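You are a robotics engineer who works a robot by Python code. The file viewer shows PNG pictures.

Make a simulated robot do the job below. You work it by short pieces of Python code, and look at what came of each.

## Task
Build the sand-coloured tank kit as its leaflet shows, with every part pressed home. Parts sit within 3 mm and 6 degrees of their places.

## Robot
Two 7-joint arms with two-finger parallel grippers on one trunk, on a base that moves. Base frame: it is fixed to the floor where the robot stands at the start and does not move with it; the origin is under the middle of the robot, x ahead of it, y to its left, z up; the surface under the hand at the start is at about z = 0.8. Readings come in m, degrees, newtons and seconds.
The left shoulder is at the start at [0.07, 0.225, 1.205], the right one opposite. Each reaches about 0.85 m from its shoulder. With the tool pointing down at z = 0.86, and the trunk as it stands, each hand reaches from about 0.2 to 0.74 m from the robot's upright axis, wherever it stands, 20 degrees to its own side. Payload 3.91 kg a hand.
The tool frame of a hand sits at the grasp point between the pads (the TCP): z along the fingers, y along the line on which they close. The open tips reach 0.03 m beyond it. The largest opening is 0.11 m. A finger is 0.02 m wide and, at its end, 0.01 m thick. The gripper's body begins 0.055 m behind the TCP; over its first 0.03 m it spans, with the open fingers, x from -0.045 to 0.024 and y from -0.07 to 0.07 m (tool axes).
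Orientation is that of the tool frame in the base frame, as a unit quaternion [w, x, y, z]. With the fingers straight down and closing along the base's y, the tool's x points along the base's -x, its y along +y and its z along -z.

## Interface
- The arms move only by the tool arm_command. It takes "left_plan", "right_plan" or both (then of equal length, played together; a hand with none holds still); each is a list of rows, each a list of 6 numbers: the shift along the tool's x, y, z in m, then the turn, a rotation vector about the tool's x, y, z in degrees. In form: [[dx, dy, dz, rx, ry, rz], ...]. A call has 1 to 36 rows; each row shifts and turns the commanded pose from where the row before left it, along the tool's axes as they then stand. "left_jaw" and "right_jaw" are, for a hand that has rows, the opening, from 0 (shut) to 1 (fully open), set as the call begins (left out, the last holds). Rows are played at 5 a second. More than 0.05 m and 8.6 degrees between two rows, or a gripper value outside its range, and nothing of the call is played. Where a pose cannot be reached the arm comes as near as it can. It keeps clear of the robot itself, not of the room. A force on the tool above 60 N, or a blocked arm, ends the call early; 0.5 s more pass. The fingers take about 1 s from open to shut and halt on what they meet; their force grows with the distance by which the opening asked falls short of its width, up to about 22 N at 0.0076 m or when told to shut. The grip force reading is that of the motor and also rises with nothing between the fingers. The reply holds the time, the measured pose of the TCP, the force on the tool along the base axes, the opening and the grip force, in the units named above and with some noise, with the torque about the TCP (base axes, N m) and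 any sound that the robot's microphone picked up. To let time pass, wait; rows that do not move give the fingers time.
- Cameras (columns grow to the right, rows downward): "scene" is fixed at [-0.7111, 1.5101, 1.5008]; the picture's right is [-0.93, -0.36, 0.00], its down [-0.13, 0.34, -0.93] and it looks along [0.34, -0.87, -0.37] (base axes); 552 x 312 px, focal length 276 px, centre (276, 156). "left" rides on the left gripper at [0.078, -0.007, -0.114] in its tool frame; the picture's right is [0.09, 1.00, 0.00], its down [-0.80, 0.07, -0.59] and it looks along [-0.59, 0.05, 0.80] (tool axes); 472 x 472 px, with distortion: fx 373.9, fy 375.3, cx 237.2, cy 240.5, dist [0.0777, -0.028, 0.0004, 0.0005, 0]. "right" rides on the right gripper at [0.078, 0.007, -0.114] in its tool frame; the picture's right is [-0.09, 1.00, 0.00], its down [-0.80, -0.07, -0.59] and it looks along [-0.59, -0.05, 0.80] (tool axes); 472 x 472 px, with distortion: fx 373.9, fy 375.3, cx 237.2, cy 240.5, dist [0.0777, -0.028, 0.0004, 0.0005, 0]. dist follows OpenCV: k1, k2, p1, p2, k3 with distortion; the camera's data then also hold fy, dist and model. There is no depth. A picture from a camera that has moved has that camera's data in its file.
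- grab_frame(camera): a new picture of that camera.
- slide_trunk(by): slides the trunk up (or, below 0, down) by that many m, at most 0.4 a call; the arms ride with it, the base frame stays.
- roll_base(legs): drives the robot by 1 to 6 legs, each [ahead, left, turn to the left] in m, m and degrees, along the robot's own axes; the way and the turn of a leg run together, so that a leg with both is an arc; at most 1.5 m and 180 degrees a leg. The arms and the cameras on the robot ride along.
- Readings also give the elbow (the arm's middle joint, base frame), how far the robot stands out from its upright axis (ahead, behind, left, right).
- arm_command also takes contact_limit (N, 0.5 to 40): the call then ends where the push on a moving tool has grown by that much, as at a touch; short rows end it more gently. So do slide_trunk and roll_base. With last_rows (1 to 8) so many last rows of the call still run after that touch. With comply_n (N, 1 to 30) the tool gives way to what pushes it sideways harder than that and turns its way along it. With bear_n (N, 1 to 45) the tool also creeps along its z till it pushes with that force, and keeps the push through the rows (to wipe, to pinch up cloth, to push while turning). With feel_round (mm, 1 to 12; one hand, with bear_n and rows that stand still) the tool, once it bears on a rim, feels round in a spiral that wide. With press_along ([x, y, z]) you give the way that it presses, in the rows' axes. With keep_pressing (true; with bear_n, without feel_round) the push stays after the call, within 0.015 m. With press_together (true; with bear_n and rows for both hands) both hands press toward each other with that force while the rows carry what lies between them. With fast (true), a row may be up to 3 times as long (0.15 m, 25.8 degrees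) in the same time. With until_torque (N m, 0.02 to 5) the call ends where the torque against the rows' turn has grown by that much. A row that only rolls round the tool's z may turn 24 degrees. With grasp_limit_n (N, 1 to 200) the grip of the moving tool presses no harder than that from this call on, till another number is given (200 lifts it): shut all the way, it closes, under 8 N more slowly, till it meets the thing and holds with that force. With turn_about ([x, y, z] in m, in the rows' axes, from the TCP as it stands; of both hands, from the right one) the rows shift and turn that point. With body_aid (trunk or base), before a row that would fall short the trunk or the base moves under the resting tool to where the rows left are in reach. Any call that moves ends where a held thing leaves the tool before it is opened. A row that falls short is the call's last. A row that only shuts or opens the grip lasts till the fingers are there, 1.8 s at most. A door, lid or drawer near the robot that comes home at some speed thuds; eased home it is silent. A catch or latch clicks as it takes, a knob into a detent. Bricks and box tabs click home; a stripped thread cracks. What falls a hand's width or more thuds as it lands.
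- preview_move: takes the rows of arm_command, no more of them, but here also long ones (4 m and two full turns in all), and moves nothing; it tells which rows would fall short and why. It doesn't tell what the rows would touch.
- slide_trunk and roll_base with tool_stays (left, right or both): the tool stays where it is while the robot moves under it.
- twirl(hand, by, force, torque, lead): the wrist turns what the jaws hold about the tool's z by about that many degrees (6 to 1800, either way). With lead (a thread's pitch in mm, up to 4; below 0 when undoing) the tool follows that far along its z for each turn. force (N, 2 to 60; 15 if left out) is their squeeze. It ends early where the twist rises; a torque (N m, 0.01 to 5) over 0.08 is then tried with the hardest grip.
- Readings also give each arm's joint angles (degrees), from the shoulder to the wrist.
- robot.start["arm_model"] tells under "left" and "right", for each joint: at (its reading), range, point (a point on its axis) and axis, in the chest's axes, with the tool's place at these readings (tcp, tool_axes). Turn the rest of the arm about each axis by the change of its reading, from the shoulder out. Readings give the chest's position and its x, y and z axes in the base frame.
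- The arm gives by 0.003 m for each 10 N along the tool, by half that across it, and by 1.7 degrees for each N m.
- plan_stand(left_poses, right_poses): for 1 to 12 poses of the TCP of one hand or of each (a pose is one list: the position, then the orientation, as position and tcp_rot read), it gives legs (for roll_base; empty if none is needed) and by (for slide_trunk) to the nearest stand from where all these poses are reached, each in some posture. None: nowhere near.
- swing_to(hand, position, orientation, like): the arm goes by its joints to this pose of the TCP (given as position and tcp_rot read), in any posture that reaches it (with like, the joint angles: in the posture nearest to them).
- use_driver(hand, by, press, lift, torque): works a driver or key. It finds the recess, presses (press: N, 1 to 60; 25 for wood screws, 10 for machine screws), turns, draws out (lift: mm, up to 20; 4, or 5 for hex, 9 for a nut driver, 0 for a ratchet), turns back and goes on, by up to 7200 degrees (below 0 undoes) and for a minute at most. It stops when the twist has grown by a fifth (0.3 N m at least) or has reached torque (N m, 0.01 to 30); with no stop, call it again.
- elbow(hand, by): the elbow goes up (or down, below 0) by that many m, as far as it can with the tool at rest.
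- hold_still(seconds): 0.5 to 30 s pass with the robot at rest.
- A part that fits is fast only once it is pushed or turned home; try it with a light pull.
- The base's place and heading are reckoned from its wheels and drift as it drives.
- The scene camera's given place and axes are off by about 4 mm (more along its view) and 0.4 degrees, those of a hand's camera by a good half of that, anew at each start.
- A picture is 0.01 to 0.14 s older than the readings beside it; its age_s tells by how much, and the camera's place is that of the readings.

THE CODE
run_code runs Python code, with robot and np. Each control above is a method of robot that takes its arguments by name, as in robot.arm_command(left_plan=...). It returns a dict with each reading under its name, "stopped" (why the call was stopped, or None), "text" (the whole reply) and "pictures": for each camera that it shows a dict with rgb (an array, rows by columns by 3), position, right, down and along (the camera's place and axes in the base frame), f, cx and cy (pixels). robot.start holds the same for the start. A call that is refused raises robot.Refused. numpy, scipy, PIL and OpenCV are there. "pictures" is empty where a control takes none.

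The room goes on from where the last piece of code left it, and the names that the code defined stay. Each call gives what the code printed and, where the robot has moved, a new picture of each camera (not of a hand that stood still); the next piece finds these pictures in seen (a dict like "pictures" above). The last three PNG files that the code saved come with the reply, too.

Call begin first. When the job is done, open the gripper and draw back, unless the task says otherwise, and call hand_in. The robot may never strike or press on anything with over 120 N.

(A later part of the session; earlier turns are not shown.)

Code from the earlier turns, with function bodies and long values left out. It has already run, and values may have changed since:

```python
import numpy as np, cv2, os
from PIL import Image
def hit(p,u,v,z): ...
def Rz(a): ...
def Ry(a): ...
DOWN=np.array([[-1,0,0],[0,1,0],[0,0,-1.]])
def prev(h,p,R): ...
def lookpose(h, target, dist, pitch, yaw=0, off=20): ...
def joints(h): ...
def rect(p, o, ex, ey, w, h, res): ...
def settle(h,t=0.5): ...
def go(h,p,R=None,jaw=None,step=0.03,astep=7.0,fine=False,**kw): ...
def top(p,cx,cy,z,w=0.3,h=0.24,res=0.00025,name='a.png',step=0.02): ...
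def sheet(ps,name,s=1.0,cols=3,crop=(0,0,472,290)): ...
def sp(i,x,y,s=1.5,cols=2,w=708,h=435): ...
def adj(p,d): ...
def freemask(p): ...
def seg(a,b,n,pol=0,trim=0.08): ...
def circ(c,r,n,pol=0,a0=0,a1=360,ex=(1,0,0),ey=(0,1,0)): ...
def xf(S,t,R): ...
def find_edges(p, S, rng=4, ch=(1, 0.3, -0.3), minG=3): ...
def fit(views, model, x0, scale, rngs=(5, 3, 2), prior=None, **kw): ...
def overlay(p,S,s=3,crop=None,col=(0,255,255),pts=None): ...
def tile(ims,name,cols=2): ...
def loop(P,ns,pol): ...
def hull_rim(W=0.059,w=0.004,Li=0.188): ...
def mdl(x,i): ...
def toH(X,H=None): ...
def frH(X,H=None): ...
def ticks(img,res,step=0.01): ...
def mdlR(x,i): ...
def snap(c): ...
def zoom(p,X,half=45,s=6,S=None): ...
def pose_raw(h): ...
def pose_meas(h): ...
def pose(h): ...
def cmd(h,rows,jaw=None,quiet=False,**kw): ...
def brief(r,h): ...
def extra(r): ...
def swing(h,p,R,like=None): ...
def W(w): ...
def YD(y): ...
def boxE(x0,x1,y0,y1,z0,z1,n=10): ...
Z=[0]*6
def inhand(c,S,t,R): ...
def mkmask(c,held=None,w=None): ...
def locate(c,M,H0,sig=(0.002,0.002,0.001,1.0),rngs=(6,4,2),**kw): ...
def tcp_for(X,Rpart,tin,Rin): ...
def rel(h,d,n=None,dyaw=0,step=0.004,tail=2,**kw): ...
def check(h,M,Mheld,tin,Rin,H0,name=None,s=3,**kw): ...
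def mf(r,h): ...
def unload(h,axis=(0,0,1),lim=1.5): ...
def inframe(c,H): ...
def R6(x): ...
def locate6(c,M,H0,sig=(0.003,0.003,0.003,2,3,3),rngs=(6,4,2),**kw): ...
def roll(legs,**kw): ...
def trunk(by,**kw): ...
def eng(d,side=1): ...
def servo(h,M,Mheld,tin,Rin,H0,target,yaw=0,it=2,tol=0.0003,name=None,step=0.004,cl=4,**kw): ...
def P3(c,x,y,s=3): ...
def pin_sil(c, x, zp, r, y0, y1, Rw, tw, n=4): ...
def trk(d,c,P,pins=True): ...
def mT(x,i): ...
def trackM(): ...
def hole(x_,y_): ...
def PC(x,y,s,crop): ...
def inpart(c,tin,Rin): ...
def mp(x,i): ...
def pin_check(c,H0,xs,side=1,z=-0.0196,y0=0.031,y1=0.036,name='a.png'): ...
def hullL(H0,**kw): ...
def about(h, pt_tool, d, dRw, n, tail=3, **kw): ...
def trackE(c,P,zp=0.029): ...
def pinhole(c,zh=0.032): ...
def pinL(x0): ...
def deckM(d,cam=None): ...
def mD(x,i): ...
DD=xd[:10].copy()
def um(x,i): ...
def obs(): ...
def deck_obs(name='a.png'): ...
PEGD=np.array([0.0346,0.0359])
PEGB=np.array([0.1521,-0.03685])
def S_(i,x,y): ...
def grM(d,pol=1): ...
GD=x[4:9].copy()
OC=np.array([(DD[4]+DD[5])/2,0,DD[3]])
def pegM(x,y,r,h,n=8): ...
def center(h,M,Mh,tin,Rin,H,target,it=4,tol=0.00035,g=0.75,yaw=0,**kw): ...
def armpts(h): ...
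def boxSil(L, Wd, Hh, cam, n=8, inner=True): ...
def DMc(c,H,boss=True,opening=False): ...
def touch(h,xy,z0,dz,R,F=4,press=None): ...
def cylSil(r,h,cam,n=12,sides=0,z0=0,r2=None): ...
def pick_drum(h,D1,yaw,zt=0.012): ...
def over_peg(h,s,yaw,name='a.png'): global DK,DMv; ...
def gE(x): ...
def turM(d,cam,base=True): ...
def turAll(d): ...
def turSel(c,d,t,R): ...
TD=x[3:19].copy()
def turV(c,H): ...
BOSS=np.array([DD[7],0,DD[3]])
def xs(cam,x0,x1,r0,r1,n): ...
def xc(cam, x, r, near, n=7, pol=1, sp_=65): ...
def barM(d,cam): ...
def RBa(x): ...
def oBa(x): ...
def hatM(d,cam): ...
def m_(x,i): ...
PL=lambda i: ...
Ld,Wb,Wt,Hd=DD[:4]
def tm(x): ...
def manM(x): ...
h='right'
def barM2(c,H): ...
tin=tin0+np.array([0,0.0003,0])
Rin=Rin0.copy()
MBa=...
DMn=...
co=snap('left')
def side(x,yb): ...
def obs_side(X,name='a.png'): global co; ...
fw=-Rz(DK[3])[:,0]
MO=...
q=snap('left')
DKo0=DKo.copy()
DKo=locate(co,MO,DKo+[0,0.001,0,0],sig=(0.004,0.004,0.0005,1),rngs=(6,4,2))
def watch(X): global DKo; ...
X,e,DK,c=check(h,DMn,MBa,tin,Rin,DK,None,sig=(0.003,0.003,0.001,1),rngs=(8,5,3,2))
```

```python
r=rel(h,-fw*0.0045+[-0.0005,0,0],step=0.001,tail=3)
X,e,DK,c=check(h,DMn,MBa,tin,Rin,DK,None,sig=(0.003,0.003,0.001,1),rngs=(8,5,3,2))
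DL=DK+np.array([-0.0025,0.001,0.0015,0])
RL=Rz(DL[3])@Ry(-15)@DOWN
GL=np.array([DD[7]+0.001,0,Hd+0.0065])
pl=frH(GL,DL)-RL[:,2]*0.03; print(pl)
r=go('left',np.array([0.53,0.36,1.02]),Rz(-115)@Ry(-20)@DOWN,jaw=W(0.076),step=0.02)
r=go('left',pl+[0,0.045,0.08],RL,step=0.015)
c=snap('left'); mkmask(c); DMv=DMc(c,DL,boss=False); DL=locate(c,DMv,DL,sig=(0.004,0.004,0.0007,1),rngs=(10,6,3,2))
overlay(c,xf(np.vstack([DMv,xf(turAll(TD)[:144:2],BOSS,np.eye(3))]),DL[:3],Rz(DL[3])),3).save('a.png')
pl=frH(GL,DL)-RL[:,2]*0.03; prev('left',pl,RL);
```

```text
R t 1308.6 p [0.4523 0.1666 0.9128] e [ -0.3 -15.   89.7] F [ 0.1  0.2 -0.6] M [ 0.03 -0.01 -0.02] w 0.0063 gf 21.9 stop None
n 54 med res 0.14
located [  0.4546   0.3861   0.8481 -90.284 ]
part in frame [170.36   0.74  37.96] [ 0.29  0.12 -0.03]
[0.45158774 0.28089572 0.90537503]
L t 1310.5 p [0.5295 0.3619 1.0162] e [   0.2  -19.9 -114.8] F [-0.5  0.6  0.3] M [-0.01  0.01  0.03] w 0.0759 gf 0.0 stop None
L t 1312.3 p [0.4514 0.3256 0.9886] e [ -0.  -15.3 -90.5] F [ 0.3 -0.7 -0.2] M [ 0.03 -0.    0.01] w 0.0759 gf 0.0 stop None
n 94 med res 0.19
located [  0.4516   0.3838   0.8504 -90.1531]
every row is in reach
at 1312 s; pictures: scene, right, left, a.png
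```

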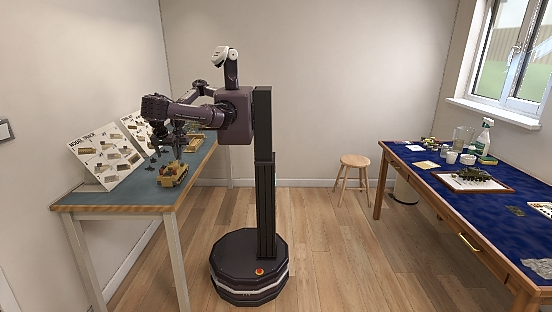

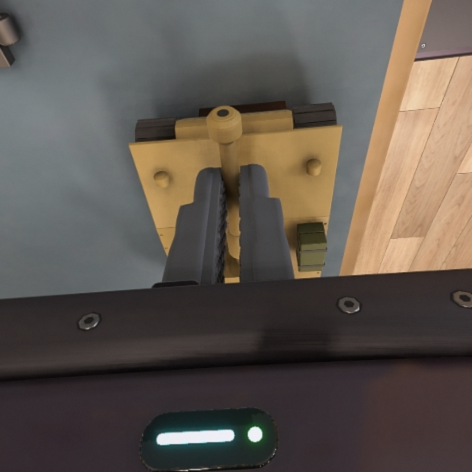

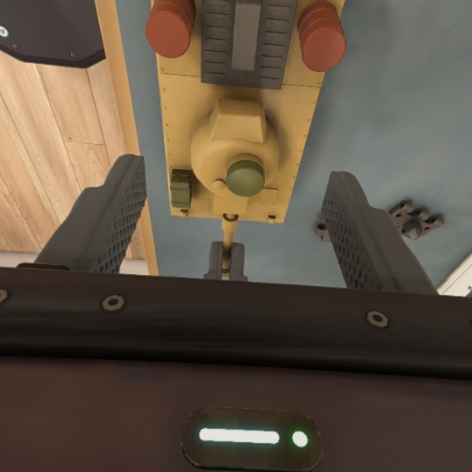

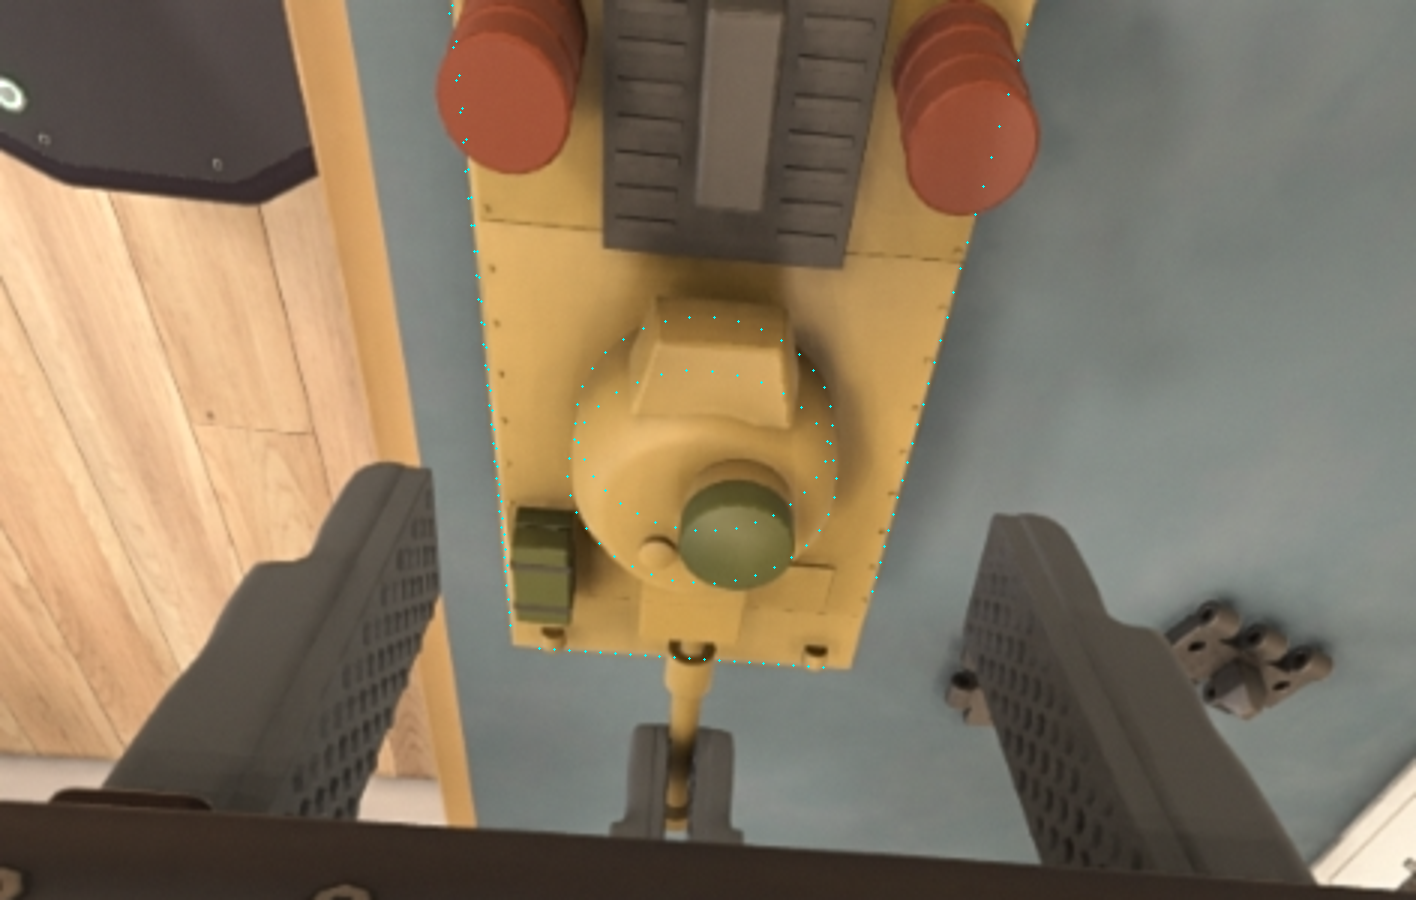

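```python
r=go('left',pl+[0,0.012,0.045],RL,step=0.01,contact_limit=4,fine=True)
c=snap('left'); mkmask(c); DMv=np.vstack([DMc(c,DL,boss=False),seg((0.071,-0.023,Hd+0.002),(0.071,0.023,Hd+0.002),20,-1,0.03)]); DL=locate(c,DMv,DL,sig=(0.003,0.003,0.0007,1),rngs=(6,4,2))
d=Rz(DL[3])@(GL-toH(c['tp']+c['tR'][:,2]*0.03,DL)); print(np.round(d*1000,1))
r=rel('left',d*[1,1,0.5],step=0.004,contact_limit=4)
r=rel('left',d*[0,0,0.5],step=0.003,contact_limit=4)
c=snap('left'); mkmask(c); DL=locate(c,DMv,DL,sig=(0.003,0.003,0.0007,1),rngs=(6,4,2))
d=Rz(DL[3])@(GL-toH(c['tp']+c['tR'][:,2]*0.03,DL)); print(np.round(d*1000,1))
if abs(d[0])>0.0005: r=rel('left',(d[0],0,0),tail=3)
r=cmd('left',[Z]*7,jaw=0)
X,e,DK,c=check(h,DMn,MBa,tin,Rin,DK,'a.png',sig=(0.003,0.003,0.001,1),rngs=(8,5,3,2))
```

```text
L t 1316.8 p [0.4512 0.2896 0.9507] e [ -0.1 -14.9 -90.3] F [-1.6 -0.6  0.1] M [ 0.    0.04 -0.04] w 0.0759 gf 0.0 stop None
n 83 med res 0.23
located [  0.4512   0.3845   0.8488 -90.3754]
[ -0.2 -11.9 -45.6]
L t 1318.8 p [0.4515 0.2777 0.9279] e [ -0.  -14.8 -90.3] F [ 0.5 -0.5  0.1] M [-0.01 -0.03  0.  ] w 0.0759 gf 0.0 stop None
L t 1321.2 p [0.4515 0.2778 0.9046] e [ -0.  -14.8 -90.3] F [-0.2  0.4 -1.1] M [ 0.   -0.02 -0.01] w 0.0759 gf 0.0 stop None
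n 51 med res 0.14
located [  0.4515   0.3841   0.8481 -90.1917]
[ 0.4 -0.5 -0.1]
L t 1323.4 p [0.4515 0.278  0.9047] e [ -0.1 -14.9 -90.4] F [ 0.3 -1.1  2. ] M [-0.05 -0.01 -0.05] w 0.0572 gf 21.4 stop None
n 53 med res 0.13
located [  0.454    0.3866   0.8476 -90.3898]
part in frame [169.58   0.49  37.67] [0.17 0.04 0.07]
at 1323 s; pictures: scene, left, a.png
```

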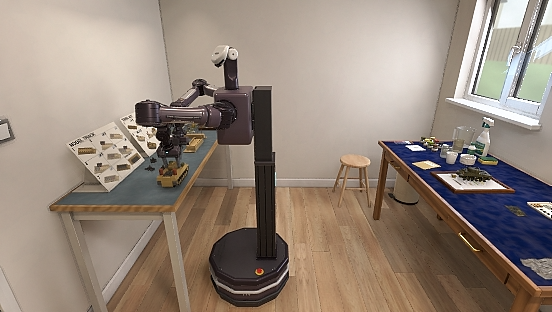

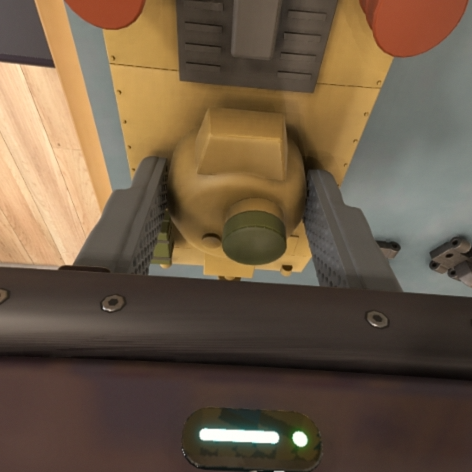

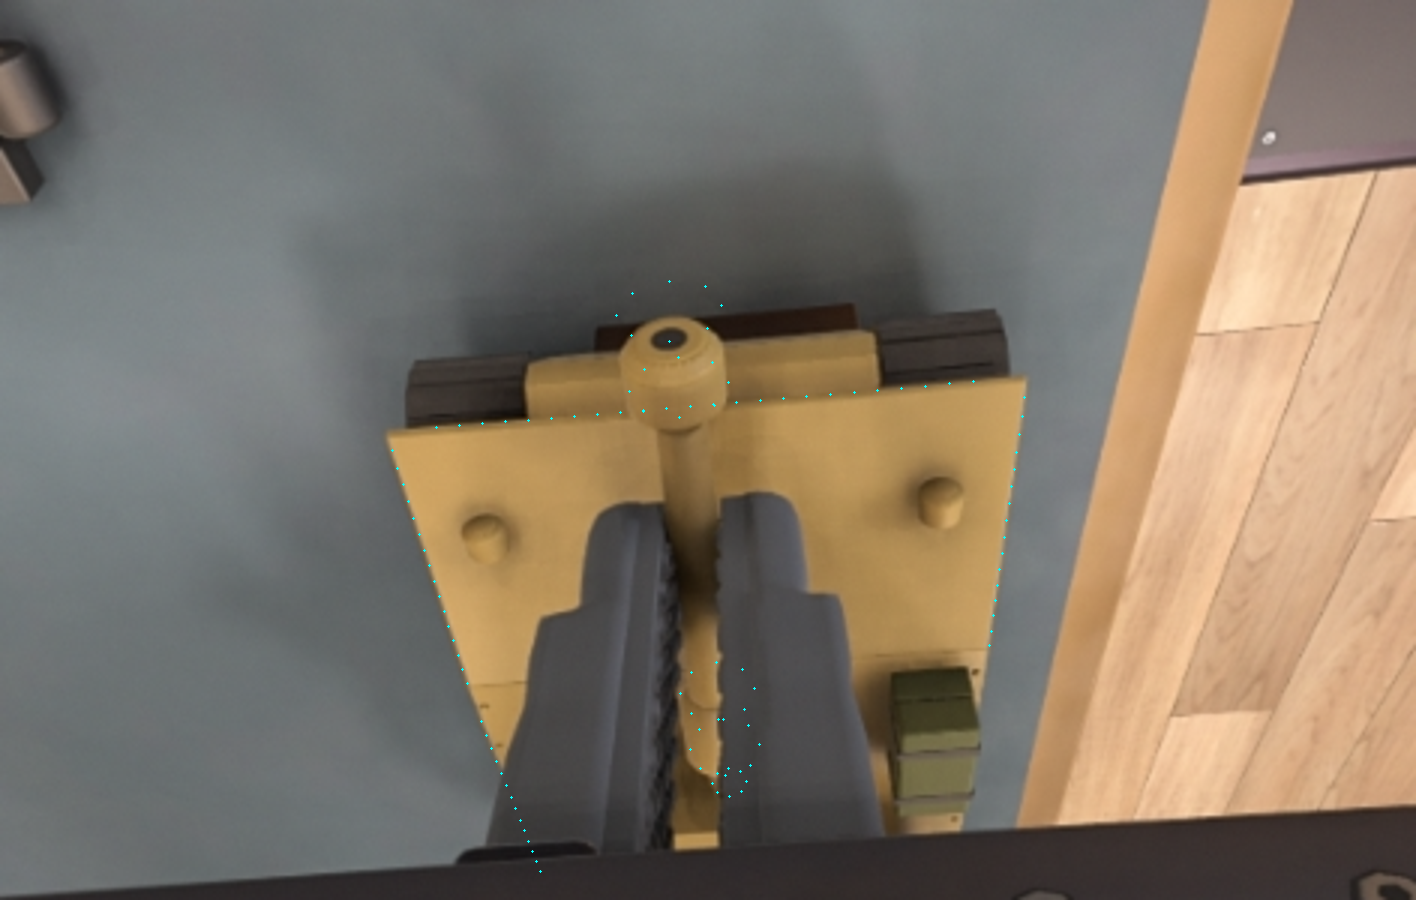

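```python
fw=-Rz(DK[3])[:,0]; ey=Rz(DK[3])[:,1]
r=rel(h,fw*0.0012-ey*0.0004+[0,0,0.0002],step=0.0007,tail=3,contact_limit=3)
X,e,DK,c=check(h,DMn,MBa,tin,Rin,DK,None,sig=(0.003,0.003,0.001,1),rngs=(8,5,3,2))
if abs(X[1])>0.0003:
    r=rel(h,-ey*X[1]*0.8,tail=3)
    X,e,DK,c=check(h,DMn,MBa,tin,Rin,DK,None,sig=(0.003,0.003,0.001,1),rngs=(8,5,3,2))
r=rel(h,fw*0.006,step=0.0006,tail=3,contact_limit=5)
q=robot.hold_still(seconds=1.0); print(mf(q,h),mf(q,'left'))
X,e,DK,c=check(h,DMn,MBa,tin,Rin,DK,None,sig=(0.003,0.003,0.001,1),rngs=(8,5,3,2))
```

```text
R t 1324.6 p [0.4514 0.1678 0.9131] e [ -0.3 -15.   89.7] F [ 0.4 -0.  -0.8] M [-0.01  0.    0.01] w 0.0063 gf 21.9 stop None
n 54 med res 0.12
located [  0.4519   0.3846   0.8473 -90.3596]
part in frame [168.41  -0.69  38.48] [0.22 0.02 0.03]
R t 1325.6 p [0.4519 0.1679 0.9129] e [ -0.3 -15.   89.6] F [-0.3 -0.4 -0.2] M [ 0.   -0.02  0.02] w 0.0063 gf 21.9 stop None
n 52 med res 0.13
located [  0.4541   0.3855   0.8479 -90.4481]
part in frame [168.39   0.26  37.87] [0.2  0.07 0.04]
R t 1328.6 p [0.4521 0.1735 0.913 ] e [ -0.2 -14.9  89.7] F [-0.9 -2.2 -0.8] M [-0.11 -0.01  0.03] w 0.0063 gf 22.4 stop None
[-1.13 -2.63 -0.69] [1.03 1.53 1.8 ]
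n 55 med res 0.14
located [  0.4539   0.3854   0.8474 -90.2585]
part in frame [164.33  -0.52  38.47] [ 0.14 -0.14  0.01]
at 1330 s; pictures: scene, right
```

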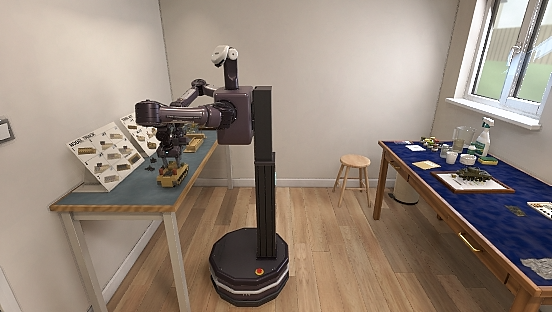

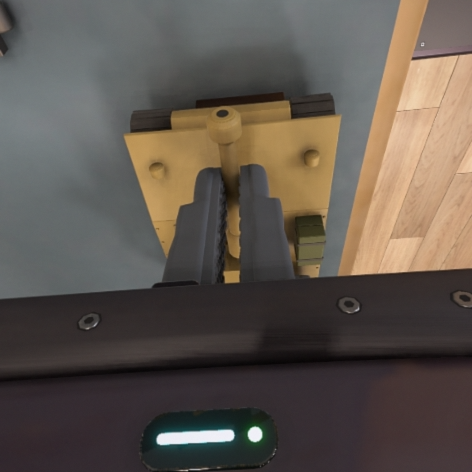

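```python
r=rel(h,fw*0.004+[-0.0004,0,-0.0002],step=0.0006,tail=3,contact_limit=8)
q=robot.hold_still(seconds=1.0); print(mf(q,h),mf(q,'left'))
X,e,DK,c=check(h,DMn,MBa,tin,Rin,DK,None,sig=(0.003,0.003,0.001,1),rngs=(8,5,3,2))
f=mf(q,h)
r=rel(h,fw*0.0055+np.array([f[0]*0.0002,0,f[2]*0.0003]),step=0.0006,tail=3,contact_limit=8)
q=robot.hold_still(seconds=1.0); print(mf(q,h),mf(q,'left'))
X,e,DK,c=check(h,DMn,MBa,tin,Rin,DK,'a.png',sig=(0.003,0.003,0.001,1),rngs=(8,5,3,2))
```

```text
R t 1331.8 p [0.4514 0.1754 0.9131] e [ -0.2 -14.9  89.6] F [-1.9 -5.3  0.5] M [-0.07  0.05  0.03] w 0.0063 gf 21.7 stop None
[-1.28 -5.17  1.83] [0.81 3.62 1.83]
n 56 med res 0.16
located [  0.4532   0.3852   0.8477 -90.2321]
part in frame [161.72  -0.5   38.38] [ 0.21 -0.14 -0.2 ]
R t 1335.6 p [0.4511 0.18   0.9142] e [ -0.2 -14.6  89.6] F [-0.7 -4.7 -0.9] M [-0.18  0.01 -0.01] w 0.0063 gf 22.0 stop None
   > heard: snap
[-0.9  -4.81 -0.75] [1.04 4.17 2.48]
n 56 med res 0.14
located [  0.4518   0.3851   0.849  -90.1796]
part in frame [157.2   -0.57  38.44] [ 0.2  -0.38 -0.15]
at 1337 s; pictures: scene, right, a.png
```

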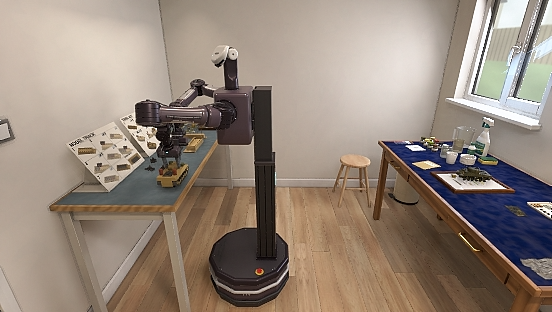

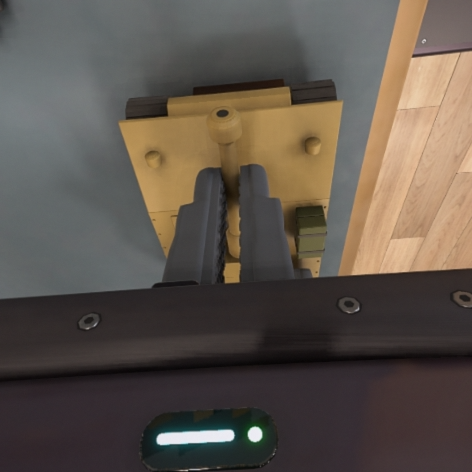

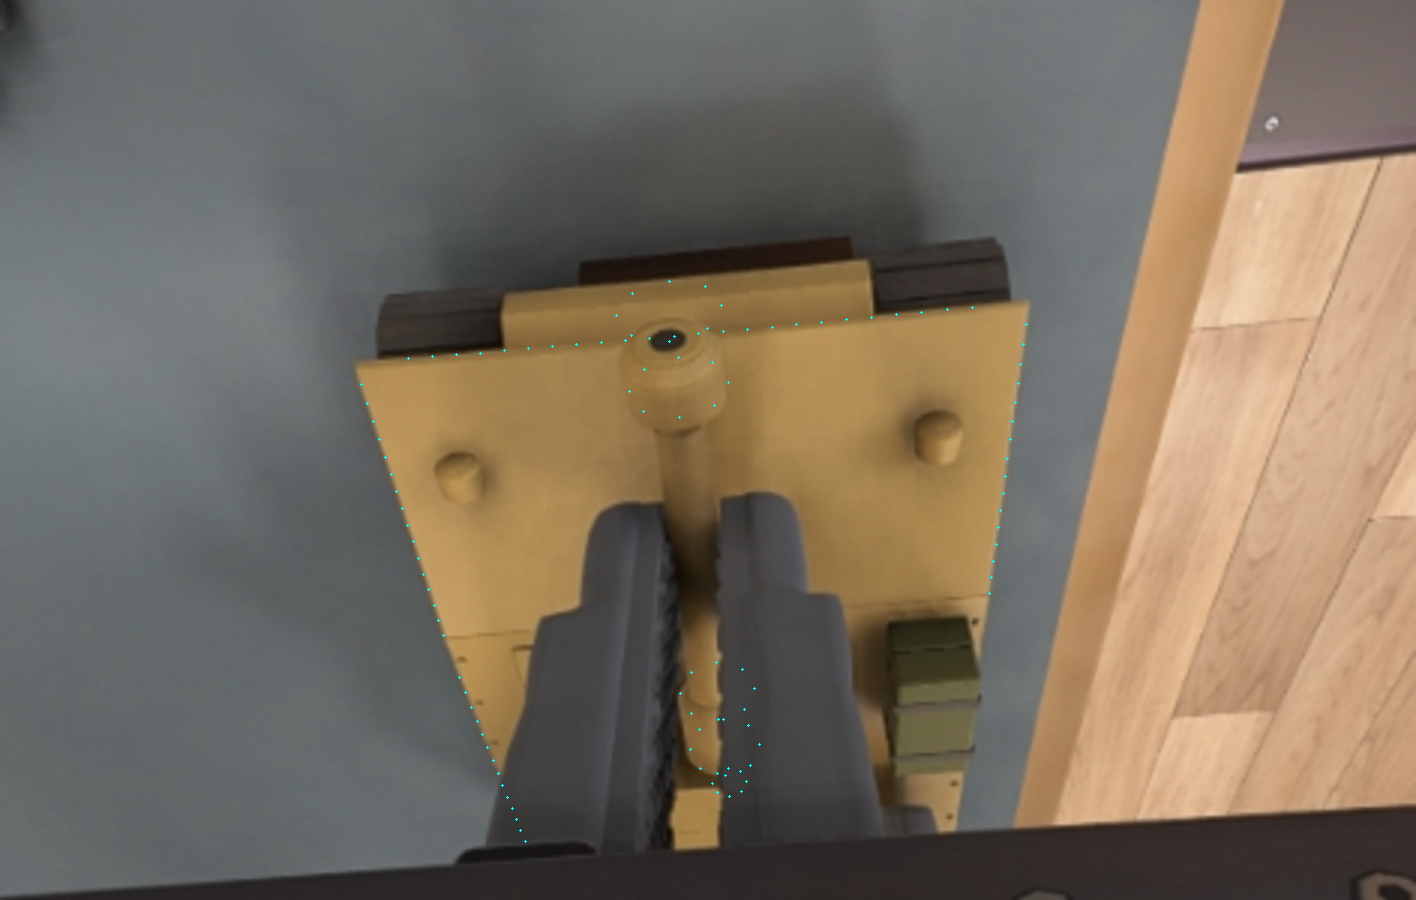

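```python
r=rel(h,fw*0.0015,step=0.0005,tail=3,contact_limit=6)
X,e,DK,c=check(h,DMn,MBa,tin,Rin,DK,None,sig=(0.003,0.003,0.001,1),rngs=(8,5,3,2))
f=mf(robot.hold_still(seconds=1.0),h); print(f)
r=rel(h,-fw*abs(f[1])*0.00035,step=0.001,tail=3)
r=cmd(h,[Z]*6,jaw=W(0.03))
c=snap(h); mkmask(c); DK=locate(c,DMn,DK,sig=(0.003,0.003,0.001,1),rngs=(8,5,3,2))
r=rel(h,(0,-0.01,0.05),step=0.006,contact_limit=4)
r=rel(h,(0,-0.02,0.02),step=0.01,jaw=1)
d=np.array([0.4529,0.3752])-DK[:2]; print(d)
r=rel('left',(0,d[1],0),step=0.001,tail=3,contact_limit=8)
r=cmd('left',[Z]*6,jaw=W(0.076))
r=rel('left',(0,0.015,0.07),step=0.006,contact_limit=4)
cl=snap('left'); cr=snap('right'); sheet([cl,cr],'a.png',1.5,2)
```

```text
R t 1338.0 p [0.4518 0.1815 0.9137] e [ -0.2 -14.4  89.6] F [-0.8 -6.5 -0.6] M [-0.21  0.04  0.05] w 0.0063 gf 22.4 stop None
n 56 med res 0.18
located [  0.4536   0.3872   0.8478 -90.2689]
part in frame [157.1   -0.59  38.44] [ 0.16 -0.54 -0.18]
[-0.96 -7.04 -0.2 ]
R t 1340.3 p [0.4515 0.1813 0.9125] e [ -0.3 -14.6  89.6] F [-1.4 -3.6 -1.6] M [-0.12 -0.01  0.02] w 0.0063 gf 21.4 stop None
R t 1342.3 p [0.4515 0.1815 0.9128] e [ -0.2 -14.9  89.6] F [ 0.3 -0.1 -0.1] M [ 0.02 -0.02  0.  ] w 0.0304 gf 0.1 stop None
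n 56 med res 0.16
located [  0.4536   0.3853   0.8477 -90.3858]
R t 1345.0 p [0.4517 0.171  0.9635] e [ -0.2 -15.1  89.6] F [-0.  -0.9  0.2] M [-0.01 -0.02 -0.06] w 0.0304 gf 0.1 stop None
R t 1346.0 p [0.4516 0.151  0.9835] e [ -0.2 -15.1  89.6] F [-0.5  0.3 -0.4] M [0.01 0.03 0.01] w 0.1099 gf 0.0 stop None
[-0.00074183 -0.0100598 ]
L t 1349.0 p [0.4515 0.268  0.9048] e [ -0.1 -14.8 -90.4] F [ 0.3 -0.  -0.5] M [ 0.01 -0.03  0.  ] w 0.0572 gf 22.3 stop None
L t 1350.8 p [0.4511 0.268  0.905 ] e [ -0.  -14.8 -90.4] F [-1.   0.3 -0.2] M [0.03 0.03 0.03] w 0.0761 gf 0.2 stop None
L t 1354.2 p [0.4508 0.2827 0.9758] e [  0.  -14.8 -90.5] F [ 0.4  1.  -0.2] M [ 0.03 -0.02  0.01] w 0.0761 gf 0.0 stop None
at 1354 s; pictures: scene, right, left, a.png
```

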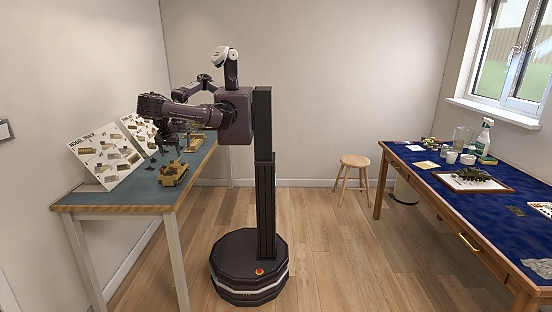

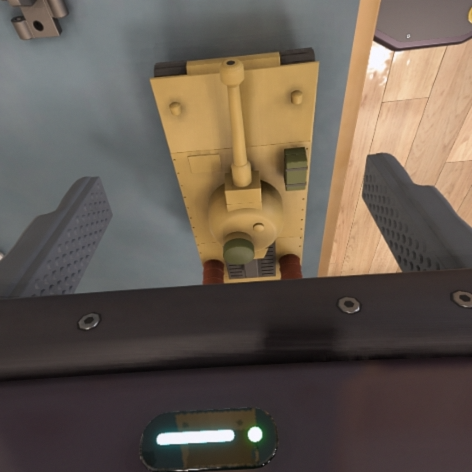

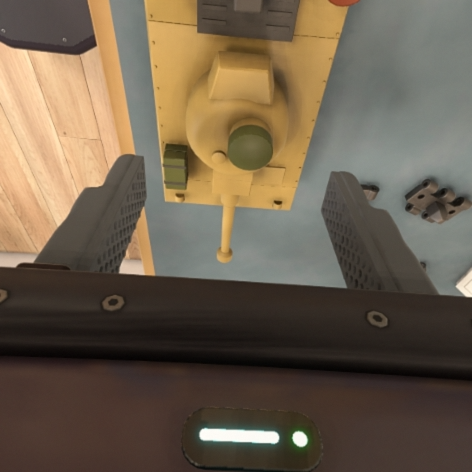

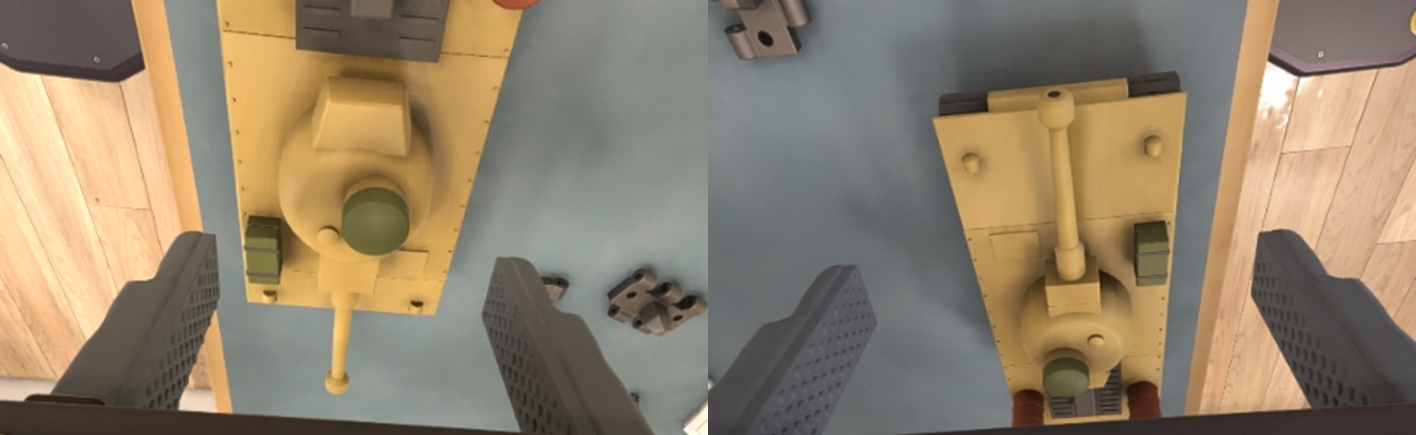

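```python
mkmask(cr,w=0.11); DK=locate(cr,np.vstack([DMn,DMc(cr,DK,boss=False)]),np.array([0.4532,0.3752,0.8478,-90.4]),sig=(0.003,0.003,0.001,1),rngs=(8,5,3,2))
q=inframe(cr,DK)
print('bore',np.round(hit(q,*sp(1,1054,95),Hd+0.017)*1000,1))
r=go('right',np.array([0.46,-0.03,1.03]),YD(90))
FV=[cr]
for tgt,yaw,pitch,dist,off in [(frH((0.11,0,0.03),DK),-150,35,0.34,18),(frH((0.09,0,0.03),DK),-90,5,0.40,18),(frH((0.11,0,0.02),DK),-35,25,0.34,18)]:
    p,R=lookpose('left',tgt,dist,pitch,yaw,off=off); print(np.round(p,3))
    r=go('left',p,R,jaw=1,step=0.02); FV.append(snap('left'))
sheet(FV,'a.png',1.5,2)
ims=[]
for c in FV[2:]:
    mkmask(c,w=0.11); H=locate(c,DMc(c,DK,boss=False),DK+[-0.002,0,0.0015,0],sig=(0.003,0.003,0.001,1),rngs=(8,5,3,2))
    S=np.vstack([circ((PEGD[0],s*PEGD[1],Hd+0.0295),0.01,14) for s in (-1,1)]+[xf(boxE(-0.013,0.013,-0.007,0.007,0.015,0.015,5),np.r_[PEGB,Hd],np.eye(3)),circ((0.1063,0.007,Hd+0.044),0.0115,14),seg((0.155,0,Hd+0.017),(0.235,0,Hd+0.017),12),xf(grM(GD),OC+[0,0,0.002],np.eye(3))])
    ims.append(overlay(c,xf(S,H[:3],Rz(H[3])),3,(0,0,472,290)))
tile(ims,'b.png',1)
```

```text
n 183 med res 0.27
located [  0.4519   0.3747   0.8482 -90.3135]
bore [234.8  -0.2  37.3]
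R t 1356.3 p [ 0.4601 -0.0297  1.0306] e [ 0.   0.1 90.1] F [-0.1  0.4 -0.1] M [ 0.02 -0.02  0.01] w 0.1099 gf 0.0 stop None
[0.578 0.33  1.034]
L t 1359.2 p [0.5775 0.3298 1.0335] e [   0.1  -35.1 -150.1] F [-0.3 -0.2 -0.3] M [-0.    0.02  0.  ] w 0.1098 gf 0.1 stop None
[0.458 0.353 1.14 ]
L t 1361.9 p [0.4594 0.352  1.1412] e [ -0.   -4.9 -89.9] F [ 0.7 -0.1 -0.6] M [-0.01 -0.01 -0.01] w 0.1098 gf 0.0 stop None
[0.363 0.335 1.047]
L t 1364.6 p [0.3913 0.3413 1.0747] e [  2.1 -18.6 -53.3] F [ 0.2 -0.5  0.2] M [ 0.02 -0.02 -0.01] w 0.1098 gf 0.0 stop None
   > left hand out of reach, approached as far as the arm can: row 7 (row 7: joint 4, 5 at its end (1 is at the shoulder); short by 0.013 m and 6.0 degrees)
n 152 med res 0.23
located [  0.4509   0.3739   0.8527 -90.3374]
code17:14: RuntimeWarning: invalid value encountered in divide
  return np.c_[a+(b-a)*t, np.tile((b-a)/np.linalg.norm(b-a),(n,1)), np.full(n,pol)]
n 106 med res 0.13
located [  0.4499   0.3741   0.8494 -90.1778]
at 1365 s; pictures: scene, right, left, a.png, b.png
```

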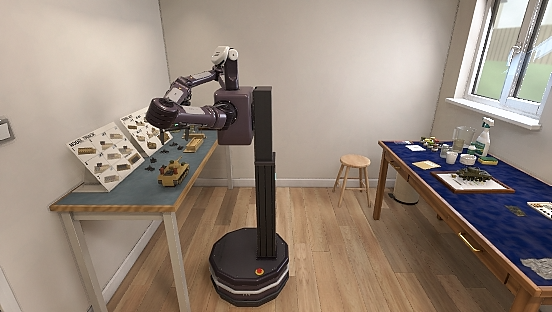

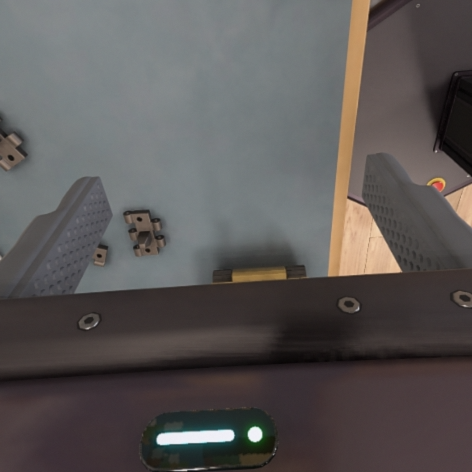

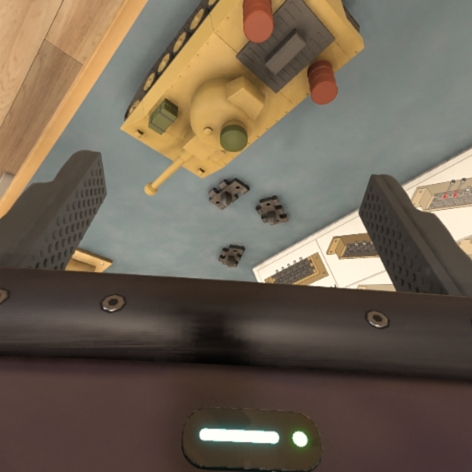

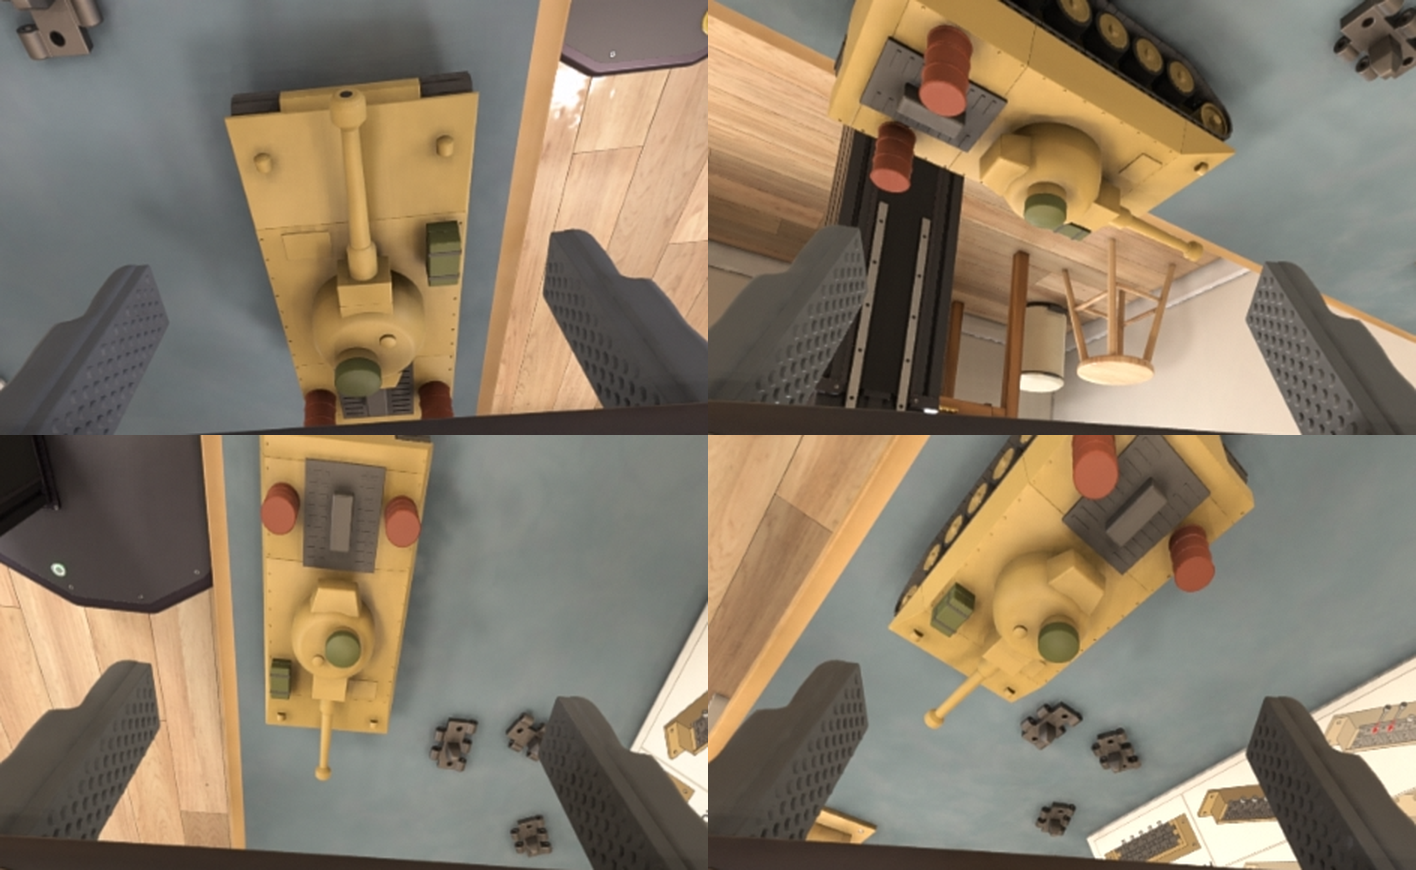

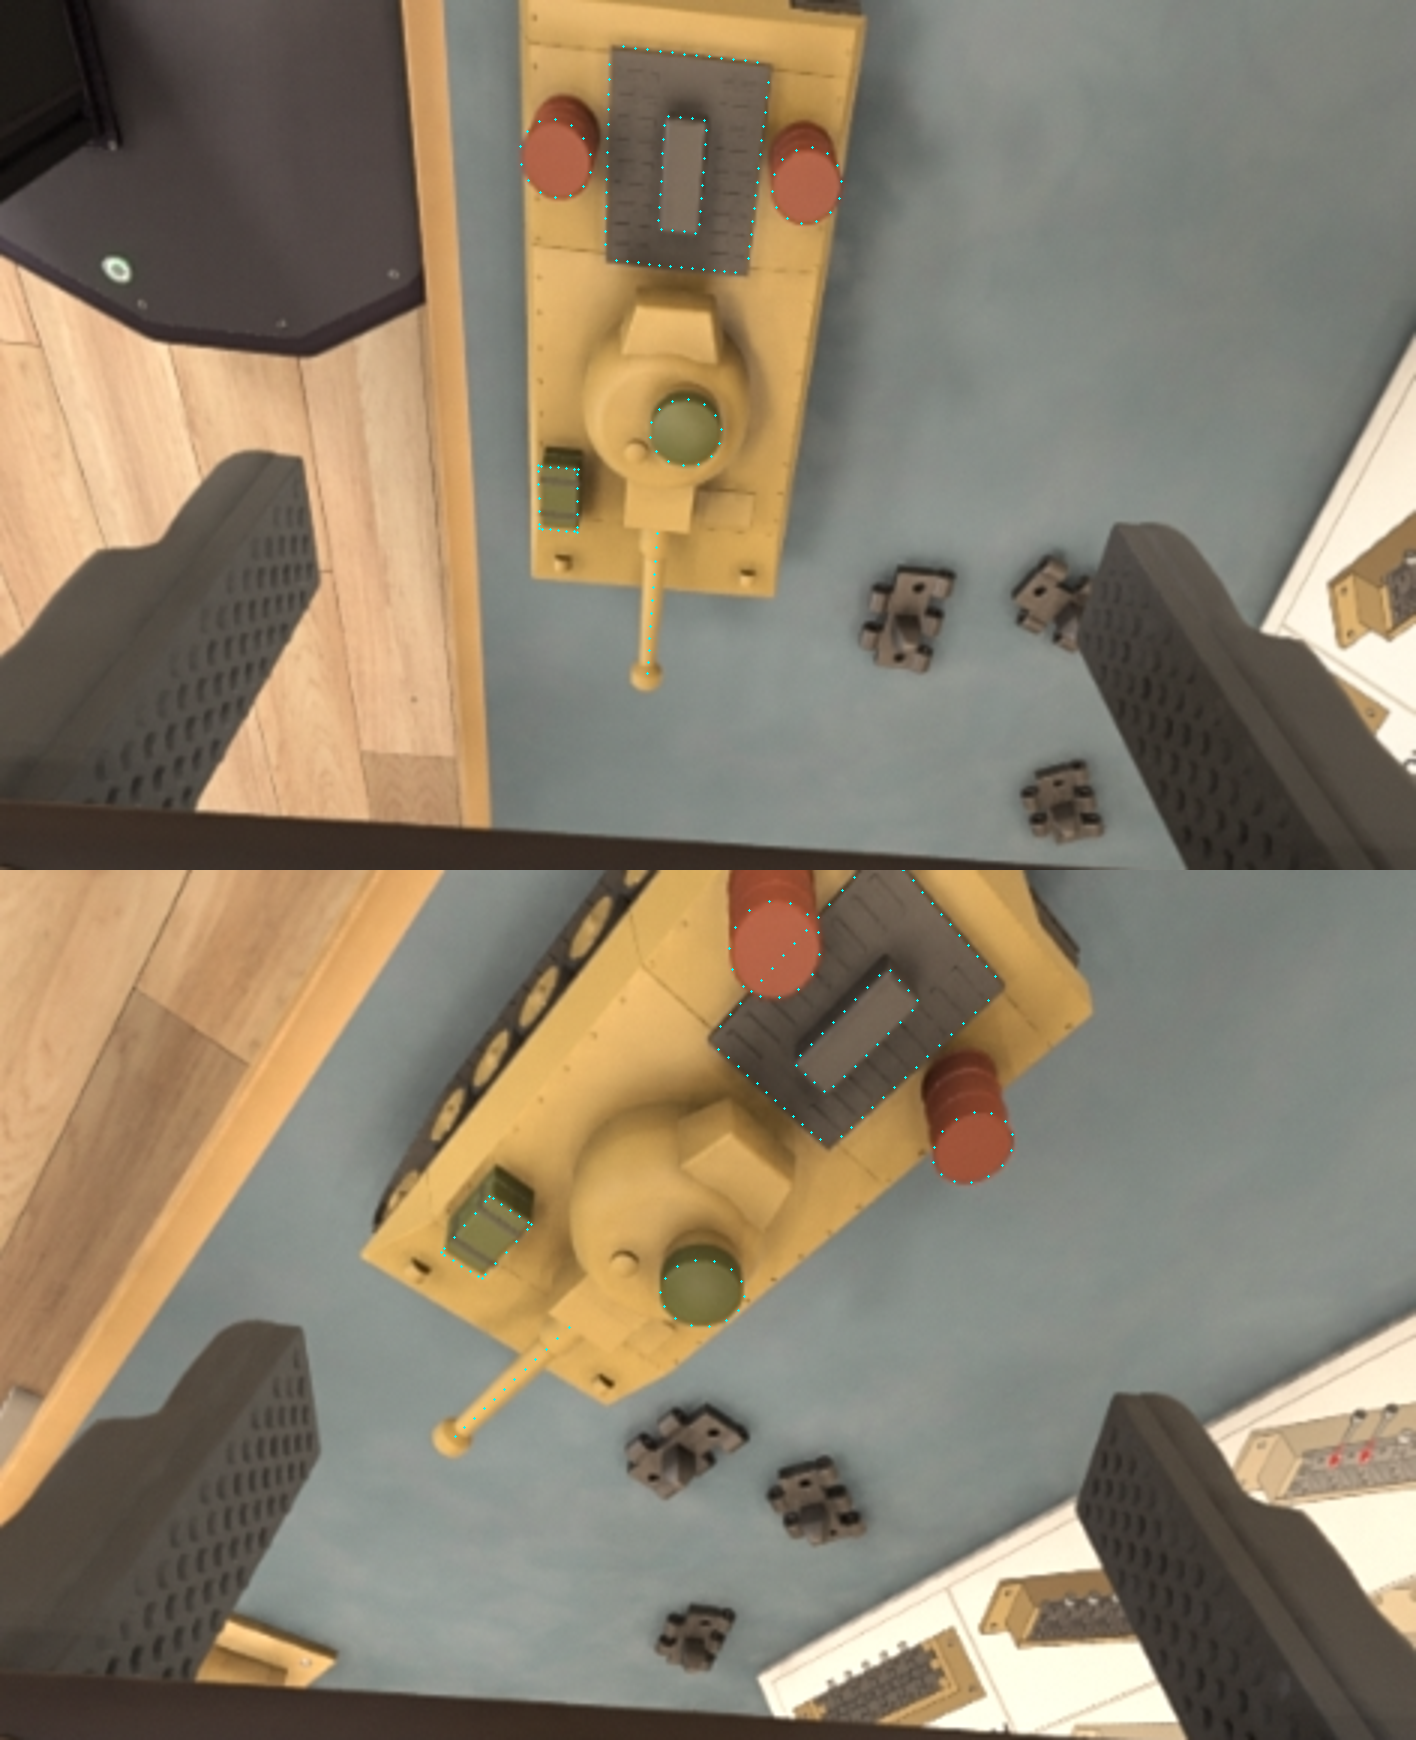

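```python
r=go('left',np.array([0.45,0.42,1.08]),Rz(-80)@Ry(-10)@DOWN,jaw=1)
r=roll([[-0.22,0,0]])
r=robot.hold_still(seconds=3); print(r['left_grip_width'],r['right_grip_width'],r['stopped'])
sc=snap('scene'); Image.fromarray(sc['rgb']).crop((40,90,260,230)).resize((1320,840),Image.LANCZOS).save('a.png')
```

```text
L t 1366.1 p [0.4509 0.4193 1.0803] e [ -0.  -10.4 -79.8] F [ 1.3 -0.4  0.2] M [-0.   -0.03  0.  ] w 0.1098 gf 0.1 stop None
base [-0.164  0.216  0.   ] -0.3000000000000007 None
0.1098 0.1099 None
at 1371 s; pictures: scene, right, left, a.png
```

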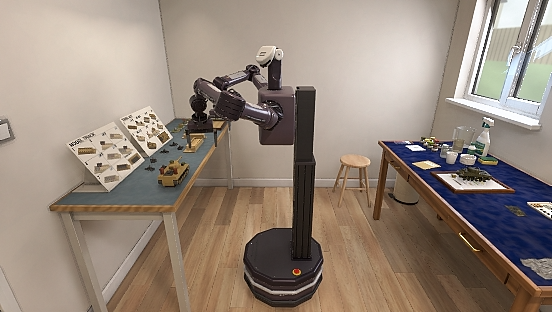

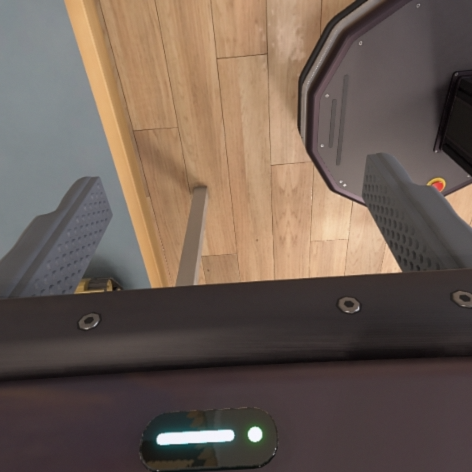

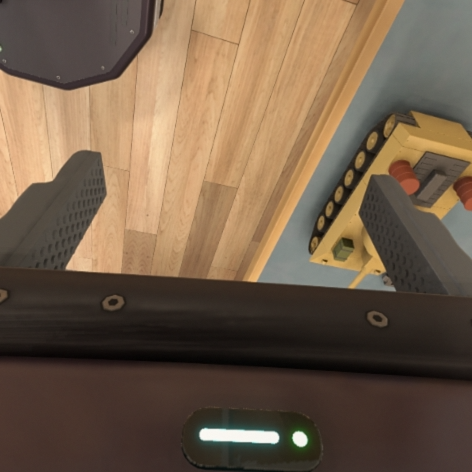

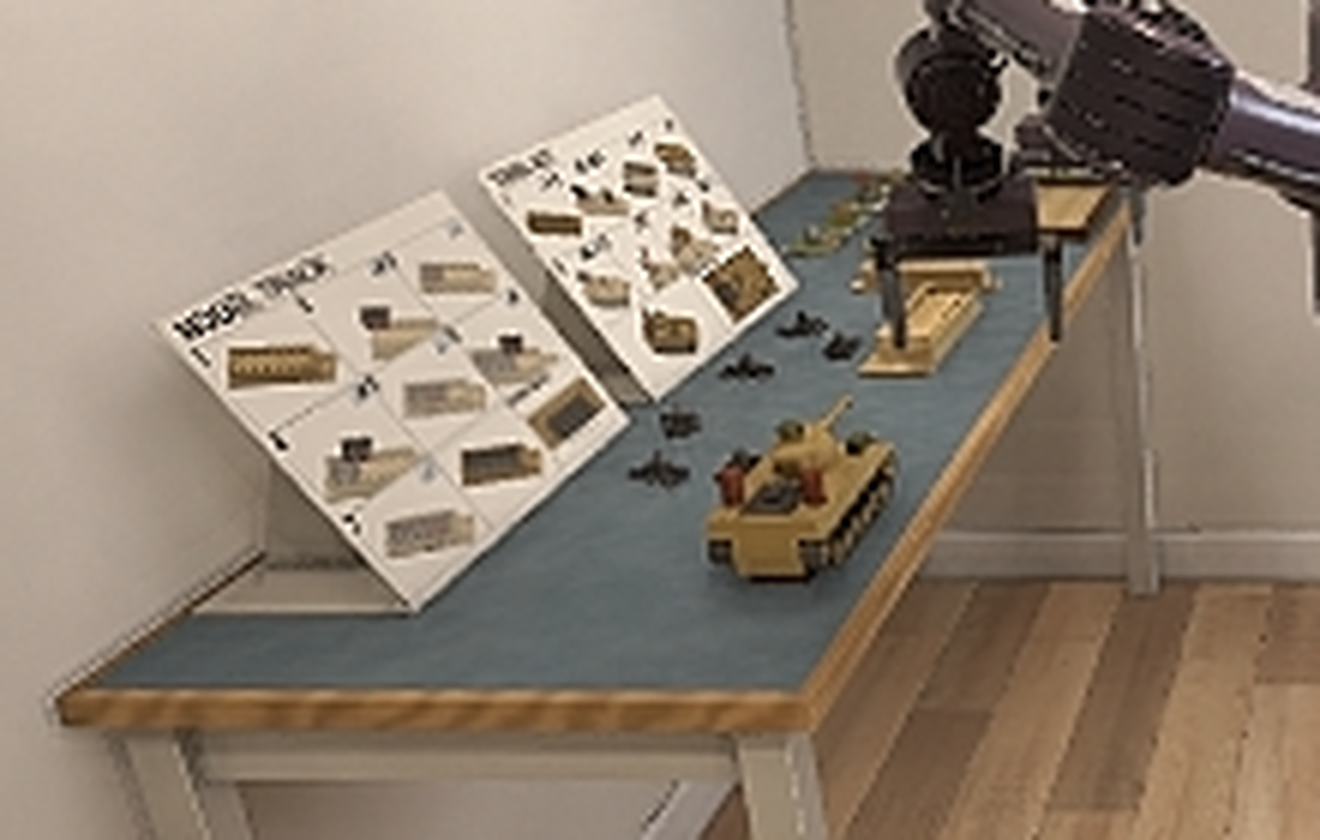

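Request:
hand_in()

```text
Handed in.
```

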